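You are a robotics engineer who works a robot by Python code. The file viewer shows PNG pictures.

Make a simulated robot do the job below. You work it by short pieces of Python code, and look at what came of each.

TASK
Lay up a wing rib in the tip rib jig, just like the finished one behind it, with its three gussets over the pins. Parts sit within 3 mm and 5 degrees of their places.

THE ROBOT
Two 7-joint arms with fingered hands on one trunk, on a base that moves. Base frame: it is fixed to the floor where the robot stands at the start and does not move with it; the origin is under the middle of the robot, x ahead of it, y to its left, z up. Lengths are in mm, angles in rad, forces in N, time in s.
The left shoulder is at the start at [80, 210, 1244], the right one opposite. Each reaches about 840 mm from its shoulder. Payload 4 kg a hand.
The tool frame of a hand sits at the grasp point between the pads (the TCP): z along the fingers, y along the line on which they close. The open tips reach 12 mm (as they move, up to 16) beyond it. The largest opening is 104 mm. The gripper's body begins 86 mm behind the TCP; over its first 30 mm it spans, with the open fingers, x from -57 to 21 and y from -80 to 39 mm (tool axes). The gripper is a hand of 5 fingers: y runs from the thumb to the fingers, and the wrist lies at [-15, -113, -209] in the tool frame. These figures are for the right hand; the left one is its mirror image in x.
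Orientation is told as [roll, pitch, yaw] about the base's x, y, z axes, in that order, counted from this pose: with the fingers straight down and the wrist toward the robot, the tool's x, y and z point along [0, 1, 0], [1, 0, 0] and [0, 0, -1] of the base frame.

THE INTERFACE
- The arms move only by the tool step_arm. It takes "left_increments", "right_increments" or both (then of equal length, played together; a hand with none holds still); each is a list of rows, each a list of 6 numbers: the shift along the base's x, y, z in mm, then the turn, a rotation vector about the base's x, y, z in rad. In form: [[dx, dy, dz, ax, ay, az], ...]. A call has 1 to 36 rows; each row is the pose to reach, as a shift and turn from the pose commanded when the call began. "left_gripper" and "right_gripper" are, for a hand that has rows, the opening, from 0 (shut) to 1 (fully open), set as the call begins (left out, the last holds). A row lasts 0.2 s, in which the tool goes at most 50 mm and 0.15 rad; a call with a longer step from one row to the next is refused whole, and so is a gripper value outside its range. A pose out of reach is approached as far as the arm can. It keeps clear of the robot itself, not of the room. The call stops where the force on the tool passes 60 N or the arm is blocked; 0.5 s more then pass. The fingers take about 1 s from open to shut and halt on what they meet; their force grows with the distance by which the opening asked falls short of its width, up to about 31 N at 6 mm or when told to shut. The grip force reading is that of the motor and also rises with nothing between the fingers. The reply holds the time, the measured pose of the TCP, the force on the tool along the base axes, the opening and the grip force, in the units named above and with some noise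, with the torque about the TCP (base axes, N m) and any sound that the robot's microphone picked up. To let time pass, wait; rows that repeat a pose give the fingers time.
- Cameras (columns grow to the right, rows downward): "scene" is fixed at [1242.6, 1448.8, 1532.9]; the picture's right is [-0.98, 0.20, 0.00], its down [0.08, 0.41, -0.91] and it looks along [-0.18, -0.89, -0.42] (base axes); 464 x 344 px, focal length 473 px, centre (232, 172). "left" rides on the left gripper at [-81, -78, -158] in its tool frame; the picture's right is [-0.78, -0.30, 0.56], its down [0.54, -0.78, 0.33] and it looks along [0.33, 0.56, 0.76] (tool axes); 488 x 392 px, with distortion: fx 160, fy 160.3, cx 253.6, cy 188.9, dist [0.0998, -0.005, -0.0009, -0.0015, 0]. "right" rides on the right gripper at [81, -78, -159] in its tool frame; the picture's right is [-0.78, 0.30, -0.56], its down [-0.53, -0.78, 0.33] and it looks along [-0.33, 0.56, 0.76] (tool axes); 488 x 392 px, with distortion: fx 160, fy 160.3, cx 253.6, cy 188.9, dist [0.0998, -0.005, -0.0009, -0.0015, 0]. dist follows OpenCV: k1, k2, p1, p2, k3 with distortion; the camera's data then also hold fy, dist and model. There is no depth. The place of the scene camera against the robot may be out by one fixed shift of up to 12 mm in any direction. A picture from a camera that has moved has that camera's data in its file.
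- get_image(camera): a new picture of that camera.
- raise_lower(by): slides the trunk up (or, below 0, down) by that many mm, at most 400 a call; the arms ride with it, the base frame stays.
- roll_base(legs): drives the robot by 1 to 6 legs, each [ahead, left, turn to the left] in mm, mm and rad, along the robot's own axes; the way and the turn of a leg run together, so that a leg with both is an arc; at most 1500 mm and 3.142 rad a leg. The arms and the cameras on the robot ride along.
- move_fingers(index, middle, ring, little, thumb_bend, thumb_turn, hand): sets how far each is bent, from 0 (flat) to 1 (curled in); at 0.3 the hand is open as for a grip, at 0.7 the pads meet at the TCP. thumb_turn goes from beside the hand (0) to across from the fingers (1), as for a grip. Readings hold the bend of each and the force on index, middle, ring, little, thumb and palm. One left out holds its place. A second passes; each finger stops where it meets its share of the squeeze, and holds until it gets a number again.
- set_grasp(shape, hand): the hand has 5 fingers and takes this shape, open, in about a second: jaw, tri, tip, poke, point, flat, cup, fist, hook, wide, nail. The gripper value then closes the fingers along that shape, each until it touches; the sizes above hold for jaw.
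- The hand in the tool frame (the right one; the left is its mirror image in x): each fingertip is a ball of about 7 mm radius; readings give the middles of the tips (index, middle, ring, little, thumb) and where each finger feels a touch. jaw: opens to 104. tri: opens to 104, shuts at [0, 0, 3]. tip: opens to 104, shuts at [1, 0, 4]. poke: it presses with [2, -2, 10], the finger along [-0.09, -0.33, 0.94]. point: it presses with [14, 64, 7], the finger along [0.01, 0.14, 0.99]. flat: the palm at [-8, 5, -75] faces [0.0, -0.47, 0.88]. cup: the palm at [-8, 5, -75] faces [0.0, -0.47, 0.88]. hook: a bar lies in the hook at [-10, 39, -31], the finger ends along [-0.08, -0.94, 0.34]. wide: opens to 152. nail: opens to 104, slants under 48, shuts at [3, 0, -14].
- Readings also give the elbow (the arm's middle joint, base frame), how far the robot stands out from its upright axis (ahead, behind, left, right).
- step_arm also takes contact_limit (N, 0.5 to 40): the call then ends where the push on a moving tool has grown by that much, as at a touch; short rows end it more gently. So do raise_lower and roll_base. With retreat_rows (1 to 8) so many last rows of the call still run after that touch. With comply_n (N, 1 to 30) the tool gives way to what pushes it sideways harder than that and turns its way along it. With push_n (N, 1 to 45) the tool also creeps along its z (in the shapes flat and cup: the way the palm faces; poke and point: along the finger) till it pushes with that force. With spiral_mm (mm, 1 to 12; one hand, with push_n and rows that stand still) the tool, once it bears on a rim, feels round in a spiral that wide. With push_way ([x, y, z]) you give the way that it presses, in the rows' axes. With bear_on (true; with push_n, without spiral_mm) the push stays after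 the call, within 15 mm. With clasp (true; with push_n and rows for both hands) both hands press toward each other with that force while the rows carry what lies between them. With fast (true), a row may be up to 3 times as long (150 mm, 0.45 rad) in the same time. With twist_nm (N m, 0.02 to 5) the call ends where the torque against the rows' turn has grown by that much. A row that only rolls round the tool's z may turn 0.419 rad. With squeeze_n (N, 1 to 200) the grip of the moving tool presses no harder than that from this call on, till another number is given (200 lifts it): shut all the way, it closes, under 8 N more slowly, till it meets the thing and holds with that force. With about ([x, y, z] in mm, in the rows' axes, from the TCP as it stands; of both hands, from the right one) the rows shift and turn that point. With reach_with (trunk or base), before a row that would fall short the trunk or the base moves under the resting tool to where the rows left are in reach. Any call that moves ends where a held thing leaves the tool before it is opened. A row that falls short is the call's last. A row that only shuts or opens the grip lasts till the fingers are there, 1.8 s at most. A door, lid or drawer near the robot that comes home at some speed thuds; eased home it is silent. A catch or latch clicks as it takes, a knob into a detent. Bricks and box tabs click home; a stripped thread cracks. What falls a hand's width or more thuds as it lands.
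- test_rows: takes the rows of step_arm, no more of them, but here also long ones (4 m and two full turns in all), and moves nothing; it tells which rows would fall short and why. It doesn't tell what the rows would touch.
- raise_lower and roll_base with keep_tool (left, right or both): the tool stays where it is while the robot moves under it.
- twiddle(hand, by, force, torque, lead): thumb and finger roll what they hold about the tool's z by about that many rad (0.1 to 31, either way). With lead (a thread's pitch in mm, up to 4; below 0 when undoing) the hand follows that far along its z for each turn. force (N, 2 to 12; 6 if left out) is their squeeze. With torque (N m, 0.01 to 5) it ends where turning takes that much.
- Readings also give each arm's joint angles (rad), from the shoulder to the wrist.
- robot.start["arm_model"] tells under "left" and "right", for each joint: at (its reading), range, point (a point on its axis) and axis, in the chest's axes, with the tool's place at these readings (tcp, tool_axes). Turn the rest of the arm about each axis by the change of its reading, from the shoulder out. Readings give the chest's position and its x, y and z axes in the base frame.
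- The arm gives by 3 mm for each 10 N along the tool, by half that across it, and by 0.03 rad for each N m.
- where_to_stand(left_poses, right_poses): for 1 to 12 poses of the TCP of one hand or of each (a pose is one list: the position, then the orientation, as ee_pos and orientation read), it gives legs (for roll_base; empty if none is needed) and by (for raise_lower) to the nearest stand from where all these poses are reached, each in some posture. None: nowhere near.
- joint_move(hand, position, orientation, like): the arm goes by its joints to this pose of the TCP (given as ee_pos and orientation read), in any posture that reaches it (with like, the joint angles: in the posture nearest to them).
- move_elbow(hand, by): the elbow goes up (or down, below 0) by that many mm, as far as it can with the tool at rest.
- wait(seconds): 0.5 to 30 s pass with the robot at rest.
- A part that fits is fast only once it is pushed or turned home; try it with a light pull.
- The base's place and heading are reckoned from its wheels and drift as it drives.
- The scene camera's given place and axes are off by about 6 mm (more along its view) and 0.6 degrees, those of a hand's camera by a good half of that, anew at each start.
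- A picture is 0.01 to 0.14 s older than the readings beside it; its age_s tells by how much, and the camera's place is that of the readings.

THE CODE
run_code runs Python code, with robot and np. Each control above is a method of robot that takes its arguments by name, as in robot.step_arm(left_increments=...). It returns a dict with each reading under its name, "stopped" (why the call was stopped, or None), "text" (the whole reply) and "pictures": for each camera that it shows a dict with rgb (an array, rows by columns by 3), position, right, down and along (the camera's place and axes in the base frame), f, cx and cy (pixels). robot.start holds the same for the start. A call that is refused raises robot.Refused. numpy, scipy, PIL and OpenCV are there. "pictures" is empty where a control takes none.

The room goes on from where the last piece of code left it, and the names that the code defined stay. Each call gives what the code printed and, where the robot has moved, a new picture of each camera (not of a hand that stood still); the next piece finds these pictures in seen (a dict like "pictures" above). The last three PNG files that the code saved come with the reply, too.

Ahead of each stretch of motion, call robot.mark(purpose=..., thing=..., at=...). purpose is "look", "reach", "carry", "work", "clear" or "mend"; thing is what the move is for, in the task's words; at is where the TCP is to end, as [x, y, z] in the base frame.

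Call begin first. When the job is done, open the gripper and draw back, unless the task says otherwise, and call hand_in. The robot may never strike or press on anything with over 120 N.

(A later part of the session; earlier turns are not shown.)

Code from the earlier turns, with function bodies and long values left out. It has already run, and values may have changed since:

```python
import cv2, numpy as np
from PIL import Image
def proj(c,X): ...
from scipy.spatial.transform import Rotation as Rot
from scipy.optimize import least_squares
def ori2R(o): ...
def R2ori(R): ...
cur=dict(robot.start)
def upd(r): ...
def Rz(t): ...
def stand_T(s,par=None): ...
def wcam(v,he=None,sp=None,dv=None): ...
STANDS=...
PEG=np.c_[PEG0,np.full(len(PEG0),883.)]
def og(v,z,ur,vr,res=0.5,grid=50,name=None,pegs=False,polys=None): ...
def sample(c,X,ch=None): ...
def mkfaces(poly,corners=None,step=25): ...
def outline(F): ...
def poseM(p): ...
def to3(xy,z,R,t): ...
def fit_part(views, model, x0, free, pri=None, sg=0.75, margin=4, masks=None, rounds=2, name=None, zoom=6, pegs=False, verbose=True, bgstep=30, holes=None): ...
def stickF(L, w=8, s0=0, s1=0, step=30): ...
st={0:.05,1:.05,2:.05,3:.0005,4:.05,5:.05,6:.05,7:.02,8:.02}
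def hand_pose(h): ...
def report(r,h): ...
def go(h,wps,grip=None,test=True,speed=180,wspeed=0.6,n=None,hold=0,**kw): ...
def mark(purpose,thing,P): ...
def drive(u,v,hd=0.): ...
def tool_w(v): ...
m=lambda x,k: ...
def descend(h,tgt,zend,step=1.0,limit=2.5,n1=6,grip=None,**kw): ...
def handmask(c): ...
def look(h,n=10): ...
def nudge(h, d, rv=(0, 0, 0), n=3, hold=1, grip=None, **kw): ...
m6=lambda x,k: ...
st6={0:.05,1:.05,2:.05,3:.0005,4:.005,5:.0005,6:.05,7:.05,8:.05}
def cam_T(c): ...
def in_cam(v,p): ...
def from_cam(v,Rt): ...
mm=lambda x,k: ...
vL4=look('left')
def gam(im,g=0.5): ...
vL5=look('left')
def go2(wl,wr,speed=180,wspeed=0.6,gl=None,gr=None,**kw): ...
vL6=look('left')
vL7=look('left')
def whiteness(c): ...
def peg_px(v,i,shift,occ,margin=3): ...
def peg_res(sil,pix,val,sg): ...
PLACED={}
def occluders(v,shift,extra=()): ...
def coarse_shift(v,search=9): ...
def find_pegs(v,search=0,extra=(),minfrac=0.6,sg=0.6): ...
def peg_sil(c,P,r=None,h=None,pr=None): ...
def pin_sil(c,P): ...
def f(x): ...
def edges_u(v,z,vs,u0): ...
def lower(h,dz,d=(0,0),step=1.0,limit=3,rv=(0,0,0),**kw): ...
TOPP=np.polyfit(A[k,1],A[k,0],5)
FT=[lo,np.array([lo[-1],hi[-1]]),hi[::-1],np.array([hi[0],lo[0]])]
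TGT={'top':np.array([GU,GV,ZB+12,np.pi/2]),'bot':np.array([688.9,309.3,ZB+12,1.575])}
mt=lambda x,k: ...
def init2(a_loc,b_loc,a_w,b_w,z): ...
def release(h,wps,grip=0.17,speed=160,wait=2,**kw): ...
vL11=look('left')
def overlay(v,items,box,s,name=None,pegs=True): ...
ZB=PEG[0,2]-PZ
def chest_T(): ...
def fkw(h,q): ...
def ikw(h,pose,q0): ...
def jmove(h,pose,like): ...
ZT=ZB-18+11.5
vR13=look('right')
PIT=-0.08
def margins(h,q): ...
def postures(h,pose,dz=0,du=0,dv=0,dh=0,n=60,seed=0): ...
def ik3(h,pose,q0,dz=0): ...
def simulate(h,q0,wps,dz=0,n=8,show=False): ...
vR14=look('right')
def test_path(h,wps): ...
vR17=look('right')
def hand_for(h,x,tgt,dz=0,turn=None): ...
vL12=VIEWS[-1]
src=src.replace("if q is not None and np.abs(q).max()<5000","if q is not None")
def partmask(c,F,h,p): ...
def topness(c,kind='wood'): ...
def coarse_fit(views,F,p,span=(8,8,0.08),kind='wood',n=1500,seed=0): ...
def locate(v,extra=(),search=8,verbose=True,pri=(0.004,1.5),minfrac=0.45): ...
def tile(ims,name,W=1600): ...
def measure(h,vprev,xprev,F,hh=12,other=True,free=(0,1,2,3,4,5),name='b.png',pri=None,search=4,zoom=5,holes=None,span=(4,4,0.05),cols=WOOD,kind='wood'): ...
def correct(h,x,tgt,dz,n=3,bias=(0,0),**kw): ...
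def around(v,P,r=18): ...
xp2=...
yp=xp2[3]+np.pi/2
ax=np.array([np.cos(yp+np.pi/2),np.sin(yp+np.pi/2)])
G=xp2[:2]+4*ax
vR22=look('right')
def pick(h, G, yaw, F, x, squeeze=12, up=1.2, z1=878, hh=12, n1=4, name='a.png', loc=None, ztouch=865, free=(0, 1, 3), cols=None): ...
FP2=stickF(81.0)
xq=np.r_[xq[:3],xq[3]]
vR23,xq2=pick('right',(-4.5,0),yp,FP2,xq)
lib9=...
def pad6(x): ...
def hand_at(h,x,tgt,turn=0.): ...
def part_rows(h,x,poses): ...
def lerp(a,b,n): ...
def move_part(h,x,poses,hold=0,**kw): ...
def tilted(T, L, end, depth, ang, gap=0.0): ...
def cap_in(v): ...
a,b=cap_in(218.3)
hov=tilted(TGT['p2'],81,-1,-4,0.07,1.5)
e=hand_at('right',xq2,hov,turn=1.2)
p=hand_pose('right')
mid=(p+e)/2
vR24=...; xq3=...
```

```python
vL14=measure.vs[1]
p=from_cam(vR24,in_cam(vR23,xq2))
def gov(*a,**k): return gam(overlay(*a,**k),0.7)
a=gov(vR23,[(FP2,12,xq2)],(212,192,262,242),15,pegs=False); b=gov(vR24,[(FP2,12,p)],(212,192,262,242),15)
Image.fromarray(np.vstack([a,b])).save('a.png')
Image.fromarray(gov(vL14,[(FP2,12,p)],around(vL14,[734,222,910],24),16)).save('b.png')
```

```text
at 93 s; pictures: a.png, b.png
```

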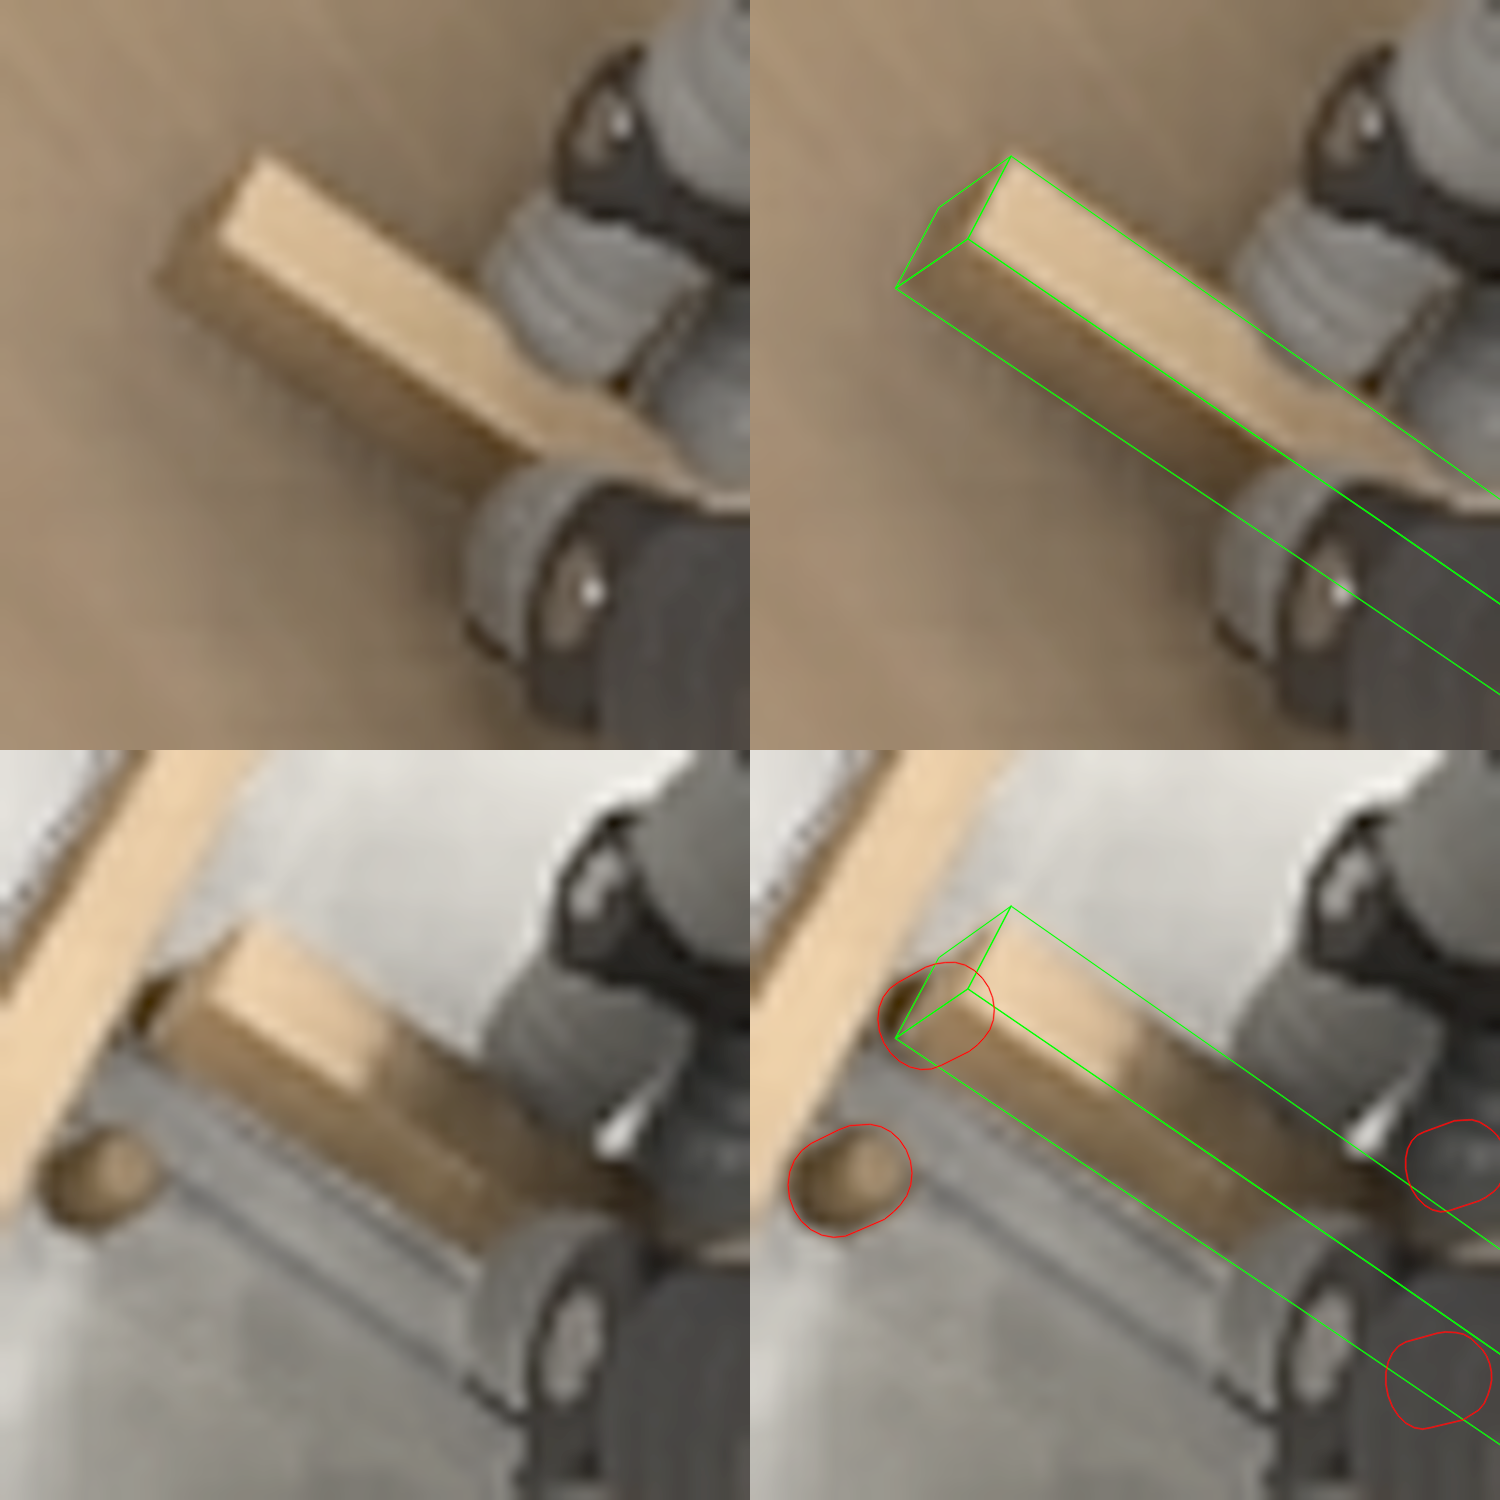

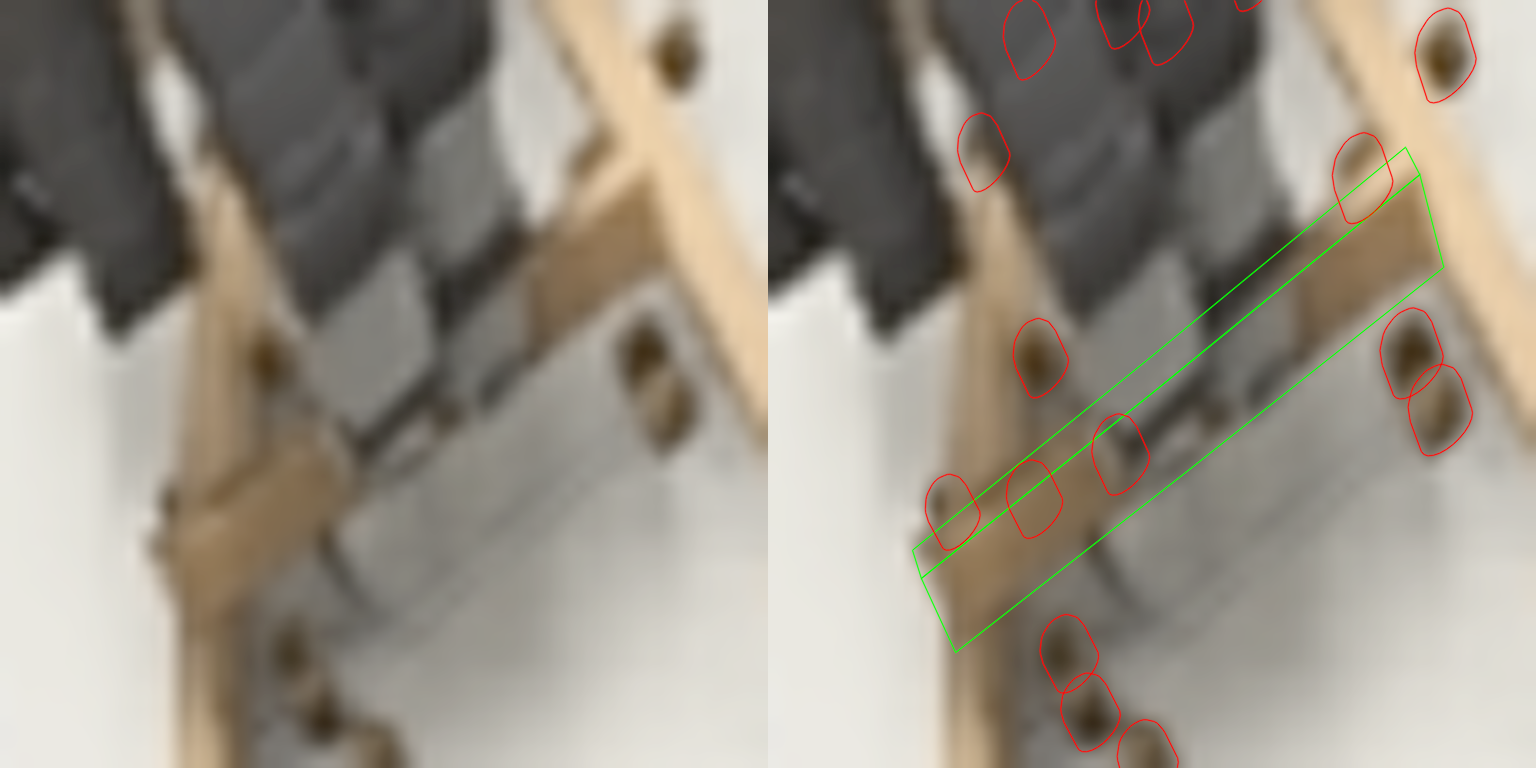

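```python
src2=src.replace("Ht=hats(s,70)","Ht=hats(s,tstep)").replace("cols=None,others=True):","cols=None,others=True,tstep=70):")
exec(src2)
def fine(vs,F,p,free=(0,1,3),name='b.png',pri=None,hh=12,zoom=12,**kw):
    return fit_part(vs,lambda x,k:(F,hh,x),pad6(p),{i:st6[i] for i in free},sg=0.62,name=name,pegs=True,margin=3,pri=pri,zoom=zoom,tstep=6,bgstep=10,**kw)
q=p.copy(); q[3]+=0.03
a=fine([vR24],FP2,q,name='a.png')
b=fine([vR24,vL14],FP2,a,free=(0,1,2,3,5),pri={2:(p[2],.5),5:(p[5],.01)})
print(a-hov,b-hov)
print(robot.test_rows(right_increments=[[0,0,-10,0,0,-0.04],[0,0,-20,0,0.07,-0.04]])['text'].split('\n')[0])
```

```text
fit [734.3562, 222.3333, 915.1019, 0.0274, 0.0022, -0.0715] sd [0.1356, 0.4241, 0.0122] rms [8.]
fit [734.2476, 222.2973, 915.3179, 0.0312, 0.0022, -0.0699] sd [0.2111, 0.4152, 0.3776, 0.0114, 0.0082] rms [8.   2.94]
[-0.1917  0.0299  0.5588  0.0214  0.0022 -0.0015] [-0.3003 -0.0061  0.7748  0.0252  0.0022  0.0001]
every row is in reach
at 93 s; pictures: scene, a.png, b.png
```

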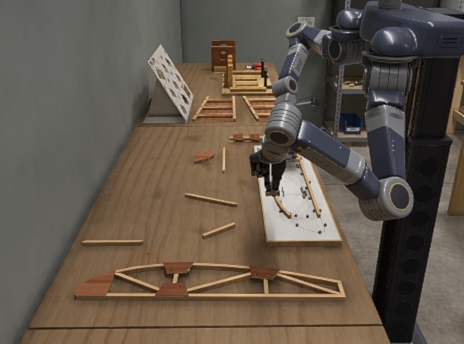

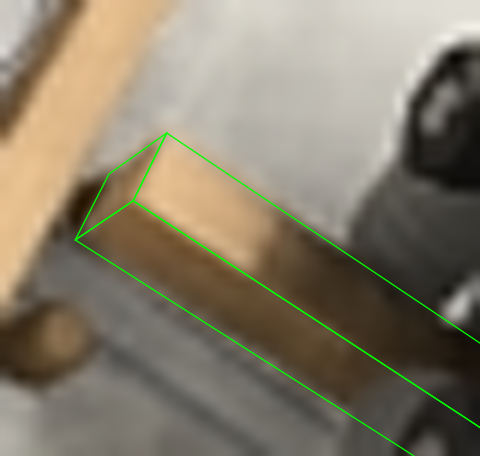

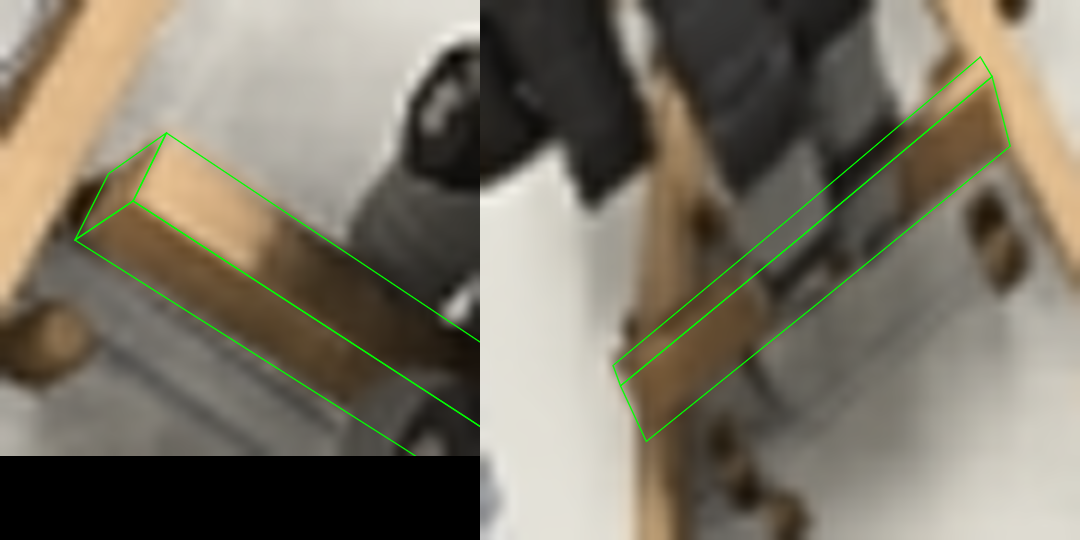

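```python
def insert(h,x,T,L,end,ang,gap0=1.5,press=0.7,deep=14,limit=6,d1=3):
    a=tilted(T,L,end,d1,ang,gap0); b=tilted(T,L,end,d1+0.3,ang,-press); c=tilted(T,L,end,d1+1.5,0,-press); d=tilted(T,L,end,7,0,-0.1); e=tilted(T,L,end,deep,0,0)
    poses=lerp(x,a,4)+lerp(a,b,2)+lerp(b,c,4)+lerp(c,d,2)+lerp(d,e,int(deep-7))
    return move_part(h,x,poses,contact_limit=limit)
xq3=b
r=insert('right',xq3,TGT['p2'],81,-1,0.07)
vR25=look('right'); vL15=look('left'); p=from_cam(vR25,in_cam(vR24,xq3))
locate(vR25,[(FP2,13,p)],search=4); locate(vL15,[(FP2,13,p)],search=0); p=from_cam(vR25,in_cam(vR24,xq3)); print(p-pad6(TGT['p2']))
a=gov(vR25,[(FP2,12,TGT['p2'])],(212,192,262,242),15); b=gov(vL15,[(FP2,12,TGT['p2'])],around(vL15,[734,222,895],25),15)
Image.fromarray(np.vstack([a,b])).save('a.png')
```

```text
right t 97.5 stop stopped in row 19 (right hand): the force on the tool changed by as much as was asked; the commanded pose now lies on the row's line, as far along as the tool got pose [729.8 221.6 891.9] [ 0.   -4.3  92.99] F [0.5, 2.0, 2.2] open 2.1 grip 11.9 ff [5.7, 7.6, 0.0, 0.0, 11.6, 0.0] elbow [ 668. -164. 1230.] chest z 1245.4
   tips [[8.6, 9.0, 3.6], [-8.1, 8.1, 4.2], [-25.3, -5.0, -65.5], [-37.1, -5.9, -70.8], [0.4, -9.6, 2.1]] q [1.091, 1.475, -2.248, 2.122, 1.728, -0.478, -0.922]
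   >> right joints allow a turn about the tool's z of: [0.175, -4.189]
   >> stopped in row 19 (right hand): the force on the tool changed by as much as was asked; the commanded pose now lies on the row's line, as far along as the tool got
[[8.2, 3.5, 3.6], [-7.7, 3.7, 4.6], None, None, [0.3, -4.0, 3.0]] [0.01, -0.04, 0.01]
locate right [1, 2, 3, 4, 8, 16, 20, 32, 33] rms 0.13 [-0.8  1.2  0.4] [ 1.6  0.4 -0.4]
locate left [0, 1, 2, 3, 4, 5, 6, 7, 8, 10, 11, 12, 13, 14, 15, 17, 19, 20, 21, 33, 41] rms 0.08 [-0.5 -0.3  0.2] [-0.   0.5 -0. ]
[-0.3193 -0.5972 -0.7962  0.0012 -0.0066  0.0015]
at 98 s; pictures: scene, right, a.png
```

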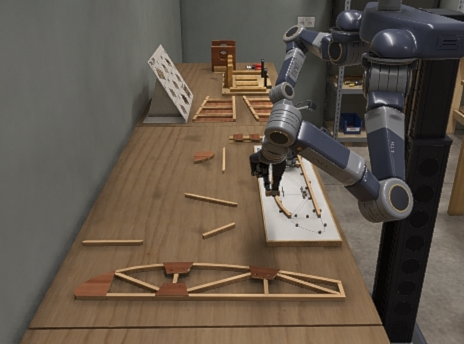

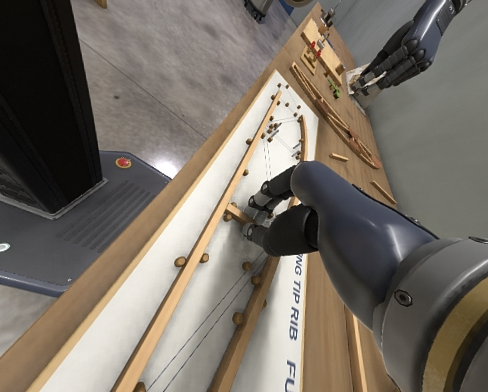

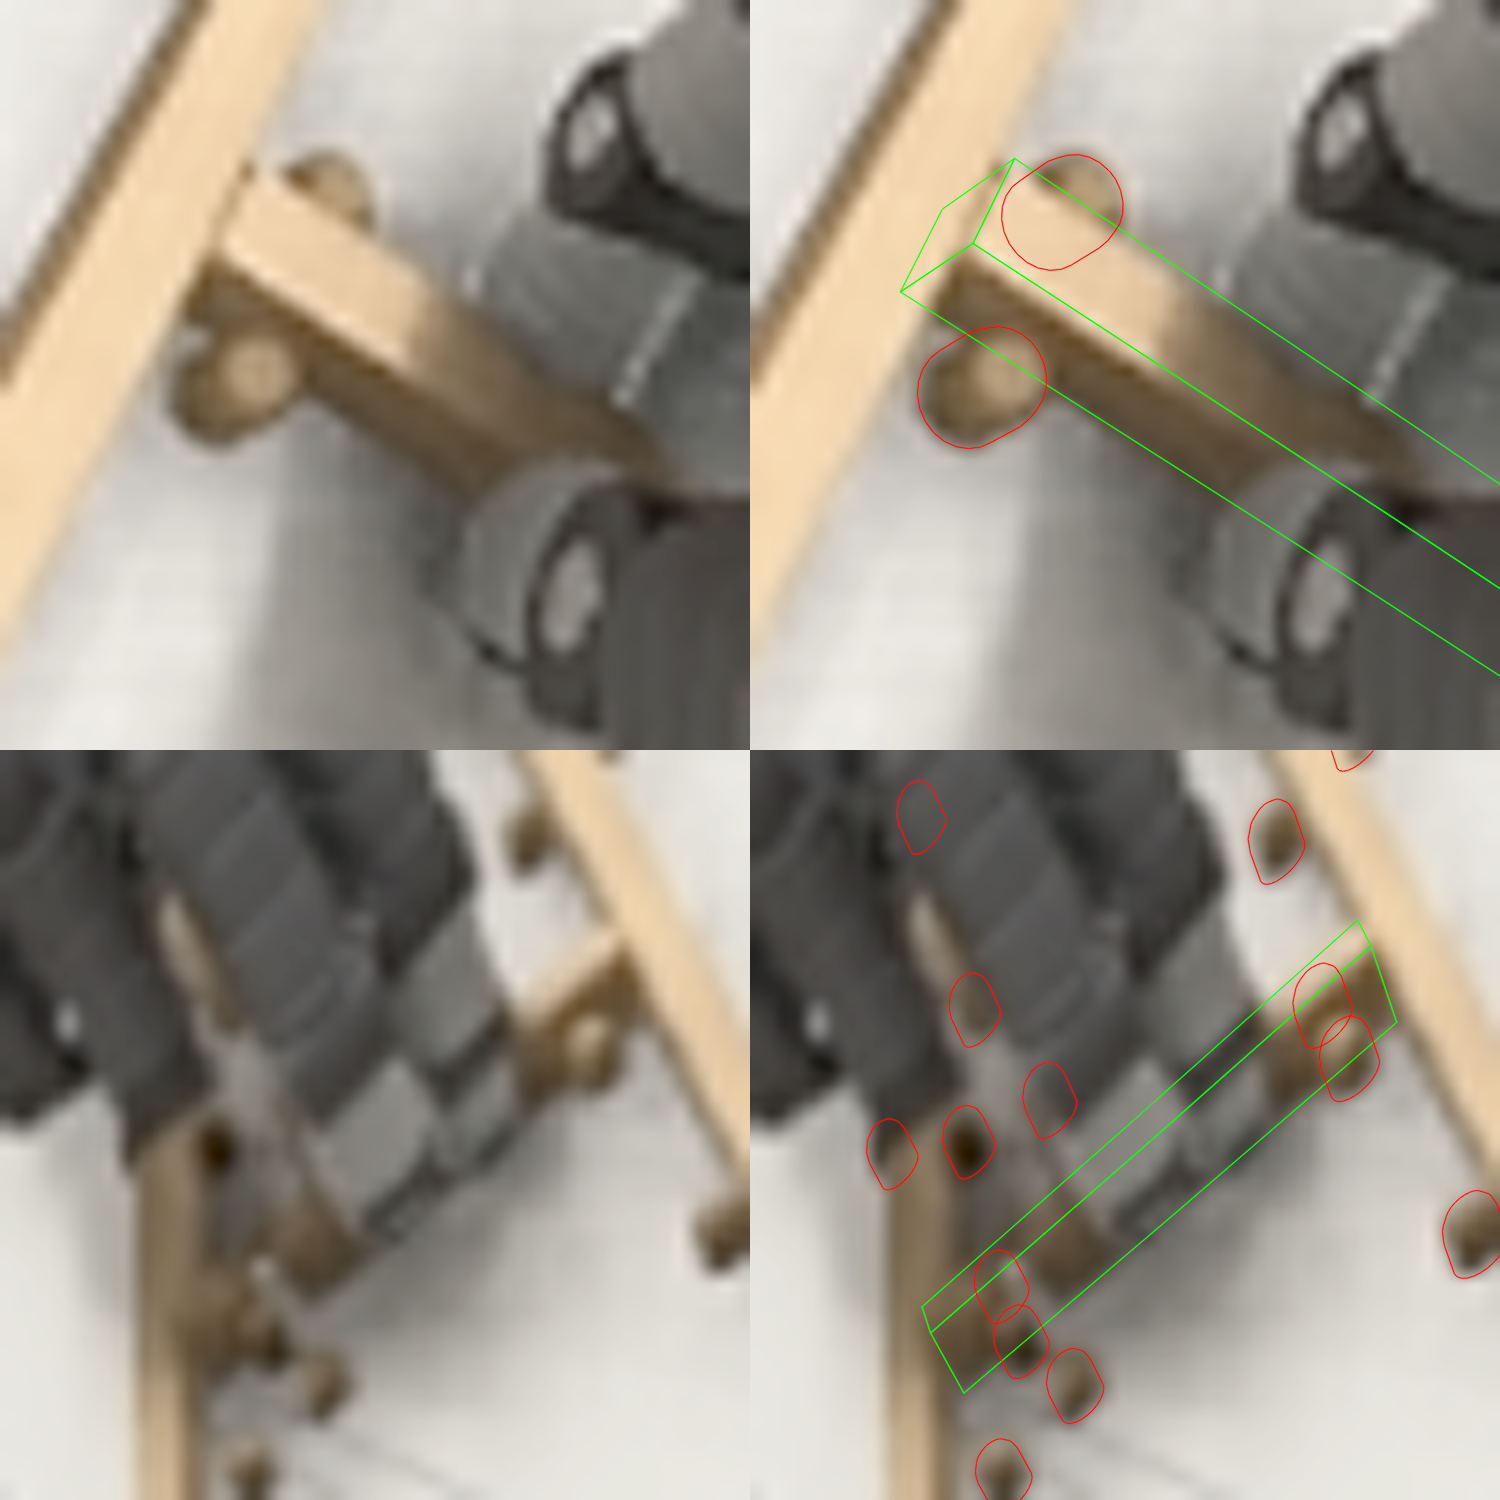

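```python
PLACED['p2']=(FP2,12,TGT['p2'].copy())
c0=np.array([715.,575.]); P=[]
for a in np.radians(np.arange(-11,168,3.)):
    d=np.array([np.cos(a),np.sin(a)]); rr=np.arange(20,85,0.1); est=[]
    for v in (vL7,vL11,vL12,vL6):
        X=c0+rr[:,None]*d; g=sample(wcam(v),np.c_[X,np.full(len(rr),ZB)])
        if np.isnan(g).any() or g.min()<110: continue
        k=np.argmin(g-cv2.GaussianBlur(g[None],(0,0),25)[0]+ (rr>75)*50); est.append(rr[k])
    if est and np.ptp(est)<1.5: P.append(c0+np.median(est)*d)
P=np.array(P); print(np.round(P,1).tolist())
im=og(vL12,ZB,(670,790),(540,660),0.12,grid=10,pegs=True).copy()
for p_ in P: cv2.circle(im,(int((660-p_[1])/.12),int((790-p_[0])/.12)),3,(0,255,0),1)
Image.fromarray(im).save('a.png')
tile([og(v,ZT,(970,1080),(40,170),0.17,grid=10) for v in (vR13,vR17)],'b.png')
```

```text
[[771.8, 564.0], [770.6, 567.2], [769.1, 570.3], [767.3, 573.2], [766.0, 575.9], [764.4, 578.5], [763.0, 580.9], [761.6, 583.2], [760.1, 585.4], [758.8, 587.6], [757.6, 589.7], [756.4, 591.7], [754.8, 593.6], [753.5, 595.5], [746.5, 604.4], [745.1, 606.2], [743.6, 607.9], [742.0, 609.6], [740.2, 611.0], [738.5, 612.7], [736.7, 614.2], [734.9, 615.9], [733.1, 617.7], [731.1, 619.4], [729.1, 621.2], [726.8, 622.4], [724.6, 624.2], [722.1, 625.5], [719.6, 627.4], [716.9, 629.0], [714.0, 630.0], [711.1, 631.4], [707.9, 632.8], [704.6, 633.8], [694.5, 634.5], [691.4, 633.4], [688.3, 632.3], [685.8, 629.8], [683.6, 627.2], [682.6, 623.0], [682.8, 617.7], [682.7, 613.5], [682.9, 609.4], [682.9, 606.0]]
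at 98 s; pictures: a.png, b.png
```

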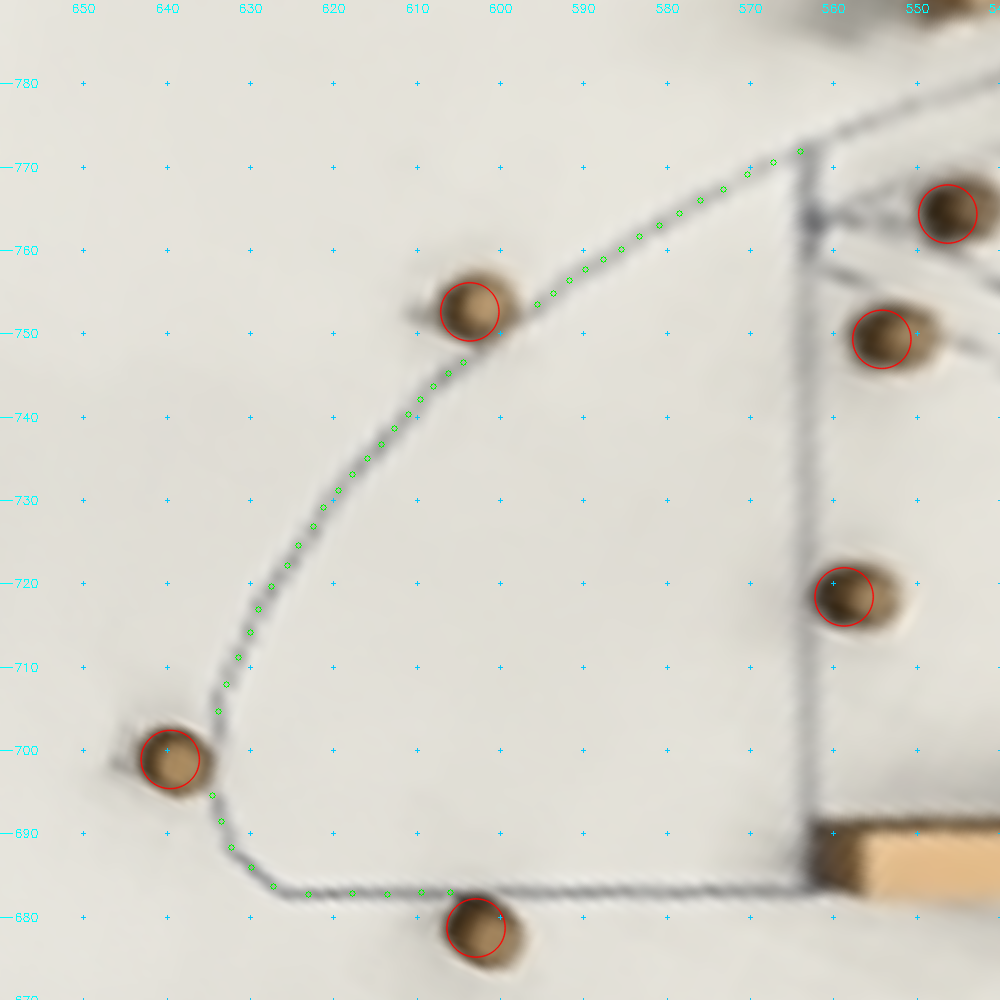

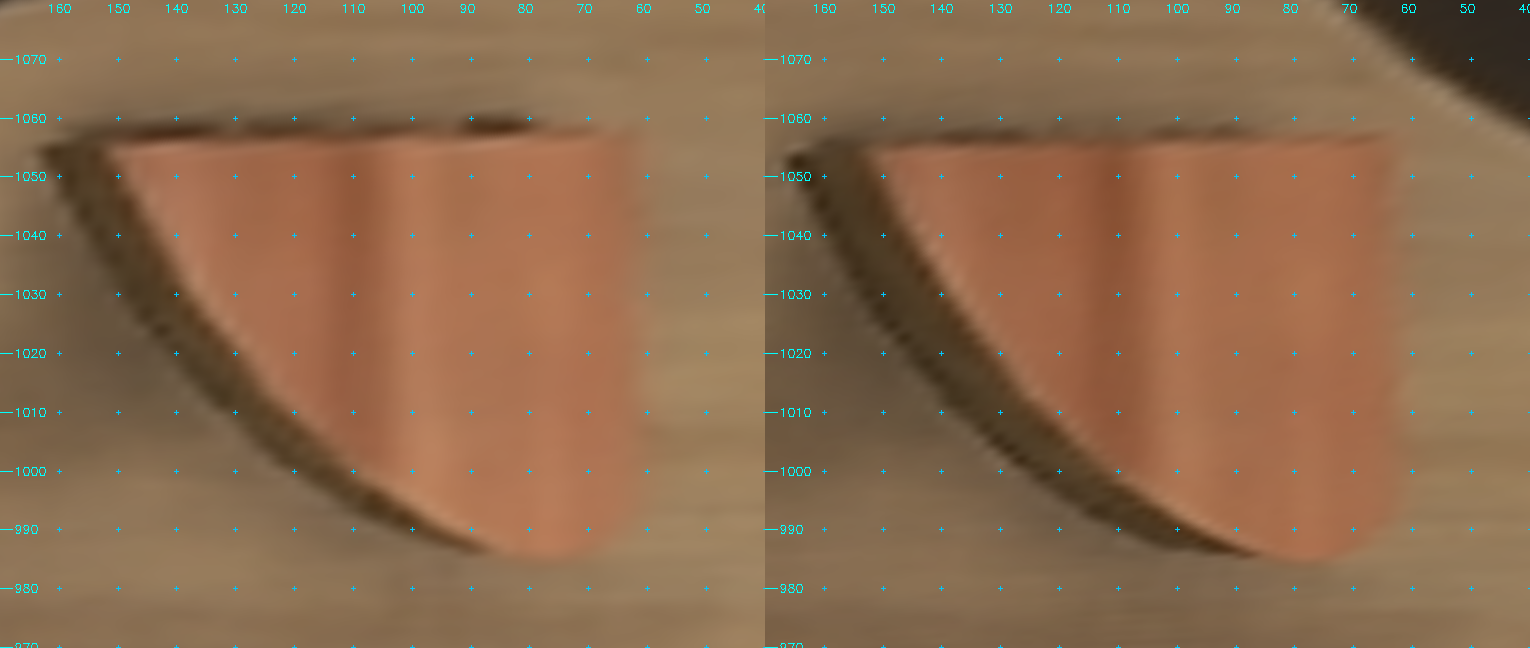

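```python
Pn=np.array([(683.3,563.3),(772.0,563.3),(767.3,572.8),(761.4,583.1),(754.8,593.3),(746.4,604.0),(738.3,612.5),(729.0,620.8),(719.5,626.9),(711.0,631.2),(704.6,633.5),(699,634.8),(694.5,634.3),(688.4,632.0),(683.2,626.0)])
NO=np.array([724.,577.]); FN=mkfaces(Pn-NO,[0,1,5,9,13,14],step=30)
TGT['nose']=np.array([NO[0],NO[1],ZB+12,0.])
xn=fit_part([vR13,vR17],lambda x,k:(FN,12,x),[1042,103,ZT,np.pi/2+0.02],{i:st6[i] for i in (0,1,3)},sg=0.62,name='a.png',zoom=8,margin=5)
p=hand_pose('right')
W=[p,p+[0,0,30,0,0,0],[805,22,975,0,0,0.7]]
print(simulate('right',cur['right_joint angles'],W,show=True))
mark('clear','rear post',[805,22,975])
r=release('right',[p+[0,0,32,0,0,0],[780,110,970,0,0,1.1],[805,22,975,0,0,0.7]],grip=0.165)
mark('carry','tail post',[712,60,900])
r=drive(450,190)
vR26=look('right'); vL16=look('left')
```

```text
fit [1042.2, 104.5694, 877.2398, 1.5816] sd [0.0582, 0.0782, 0.0015] rms [8.64 7.79]
[730. 222. 922.] [ 1.02  1.66 -2.25  2.17  1.98 -0.38 -1.02] [ 684. -149. 1287.]
[805.  22. 975.] [ 1.53  2.08 -2.25  2.1   2.75 -0.28 -1.28] [ 537. -143. 1402.]
(array([0.34, 0.09, 0.32, 0.36, 0.12, 1.54, 1.71]), array([ 1.53,  2.08, -2.25,  2.1 ,  2.75, -0.28, -1.28]), 1236)
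right t 102.0 stop None pose [803.5  22.1 976.1] [-0.23 -0.17 39.87] F [-0.2, 0.1, -0.1] open 16.0 grip 0.0 ff [0.0, 0.0, 0.1, 0.0, 0.0, 0.0] elbow [ 483. -174. 1326.] chest z 1246.7
   tips [[8.6, 14.0, 4.0], [-9.3, 16.5, 4.5], [-24.9, -6.8, -55.0], [-35.5, -8.1, -62.1], [0.5, -15.8, 2.8]] q [1.717, 1.805, -1.995, 2.119, 1.984, -0.508, -0.66]
   >> right joints allow a turn about the tool's z of: [0.0, -3.142]
drive None at [447.4 188.2   0. ] 0.0011999999999999789
at 104 s; pictures: scene, right, left, a.png
```

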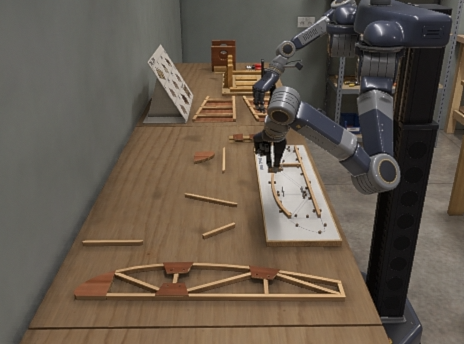

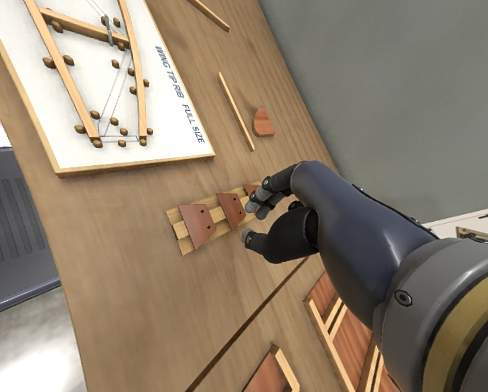

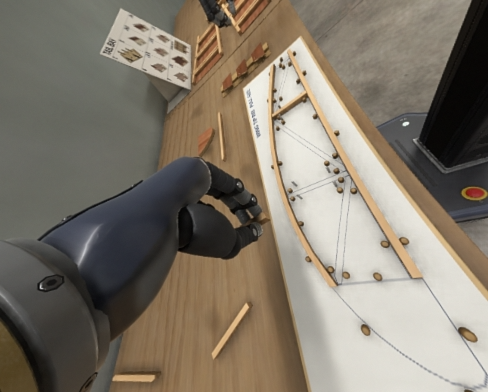

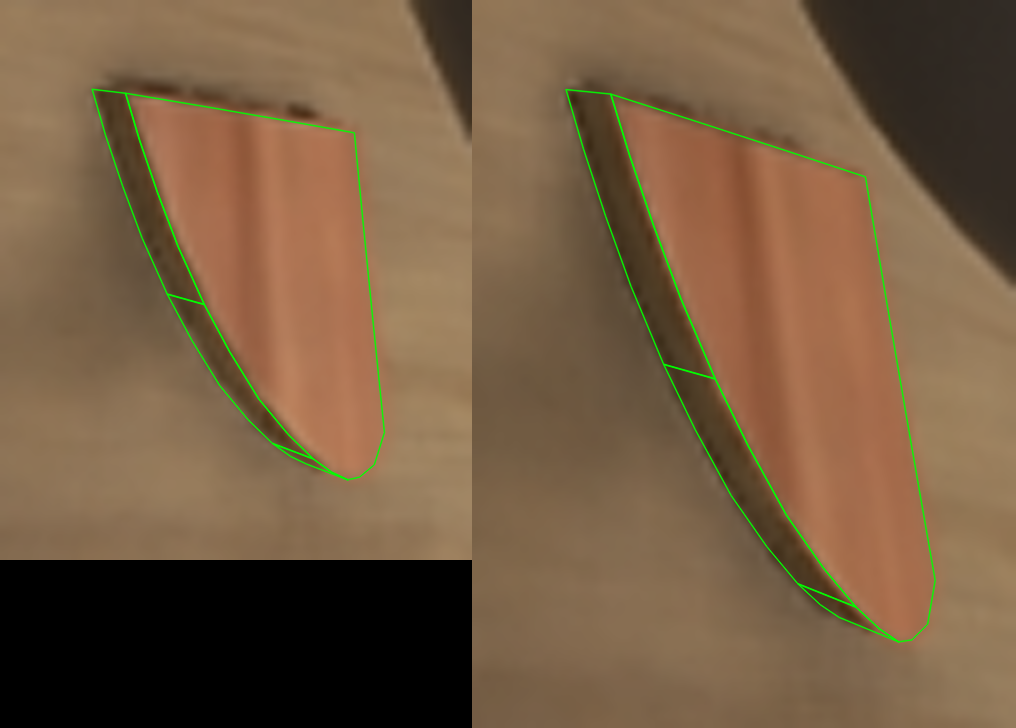

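```python
def register(vs,extra=()):
    S=STANDS[-1]
    for s in (9,0,0):
        for v in vs: find_pegs(v,s,extra,minfrac=0.45)
        ws=[v for v in vs if len(v['obs'])>=2]
        def f(x):
            o=[(proj(wcam(v,sp=x[:3],dv=x[3+6*k:9+6*k]),PEG[list(v['obs'])])-np.array(list(v['obs'].values()))).ravel()/0.15 for k,v in enumerate(ws)]
            return np.concatenate(o+[x[3+6*k:9+6*k]/np.r_[[.003]*3,[1]*3] for k in range(len(ws))]+[(x[:3]-S['par'])/[10,10,.02]])
        o=least_squares(f,np.concatenate([S['par']]+[v['dv'] for v in ws]),loss='soft_l1',f_scale=2,x_scale=[1,1,.003]+([.003]*3+[1]*3)*len(ws))
        S['par']=o.x[:3].copy()
        for k,v in enumerate(ws): v['dv']=o.x[3+6*k:9+6*k].copy()
    print('stand',np.round(S['par'],4),[(v['name'],len(v['obs']),np.round(v['dv'][:3]*1e3,1).tolist(),np.round(v['dv'][3:],1).tolist()) for v in vs],'rms %.2f'%(np.sqrt((o.fun**2).mean())*.15))
register([vR26,vL16])
FTP=stickF(37.0)
x4_=fit_part([vL4],lambda x,k:(FTP,12,x),[1150,712,ZT,0.19],{i:st6[i] for i in (0,1,3)},sg=0.62,margin=4,tstep=6,bgstep=10)
R_,t_=poseM(x4_); 
ims=[gov(vL4,[(FTP,12,x4_)],(235,195,280,240),16,pegs=False),gov(vL5,[(FTP,12,x4_)],(235,195,280,240),16,pegs=False)]
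Image.fromarray(np.vstack(ims)).save('a.png')
p=from_cam(vL16,in_cam(vL5,x4_)); p7=from_cam(vL7,in_cam(vL5,x4_))
ims=[gov(vL16,[(FTP,12,p)],(235,195,280,240),16,pegs=False),gov(vL7,[(FTP,12,p7)],(235,195,280,240),16,pegs=False)]
Image.fromarray(np.vstack(ims)).save('b.png')
og(vR26,ZB+12,(670,790),(30,250),0.15,name='c.png',grid=10,polys=[to3(outline(F),0,*poseM(p_))[:,:2] for F,h,p_ in PLACED.values()]);
```

```text
stand [-2.6737 -1.1218 -0.0062] [('right', 16, [0.8, -0.5, -1.8], [0.3, -1.1, -0.3]), ('left', 27, [-1.0, -0.5, -1.2], [-0.3, 1.1, -0.4])] rms 0.09
fit [1150.7701, 712.7708, 877.2398, 0.1846] sd [0.1242, 0.0465, 0.0042] rms [5.63]
at 104 s; pictures: a.png, b.png, c.png
```

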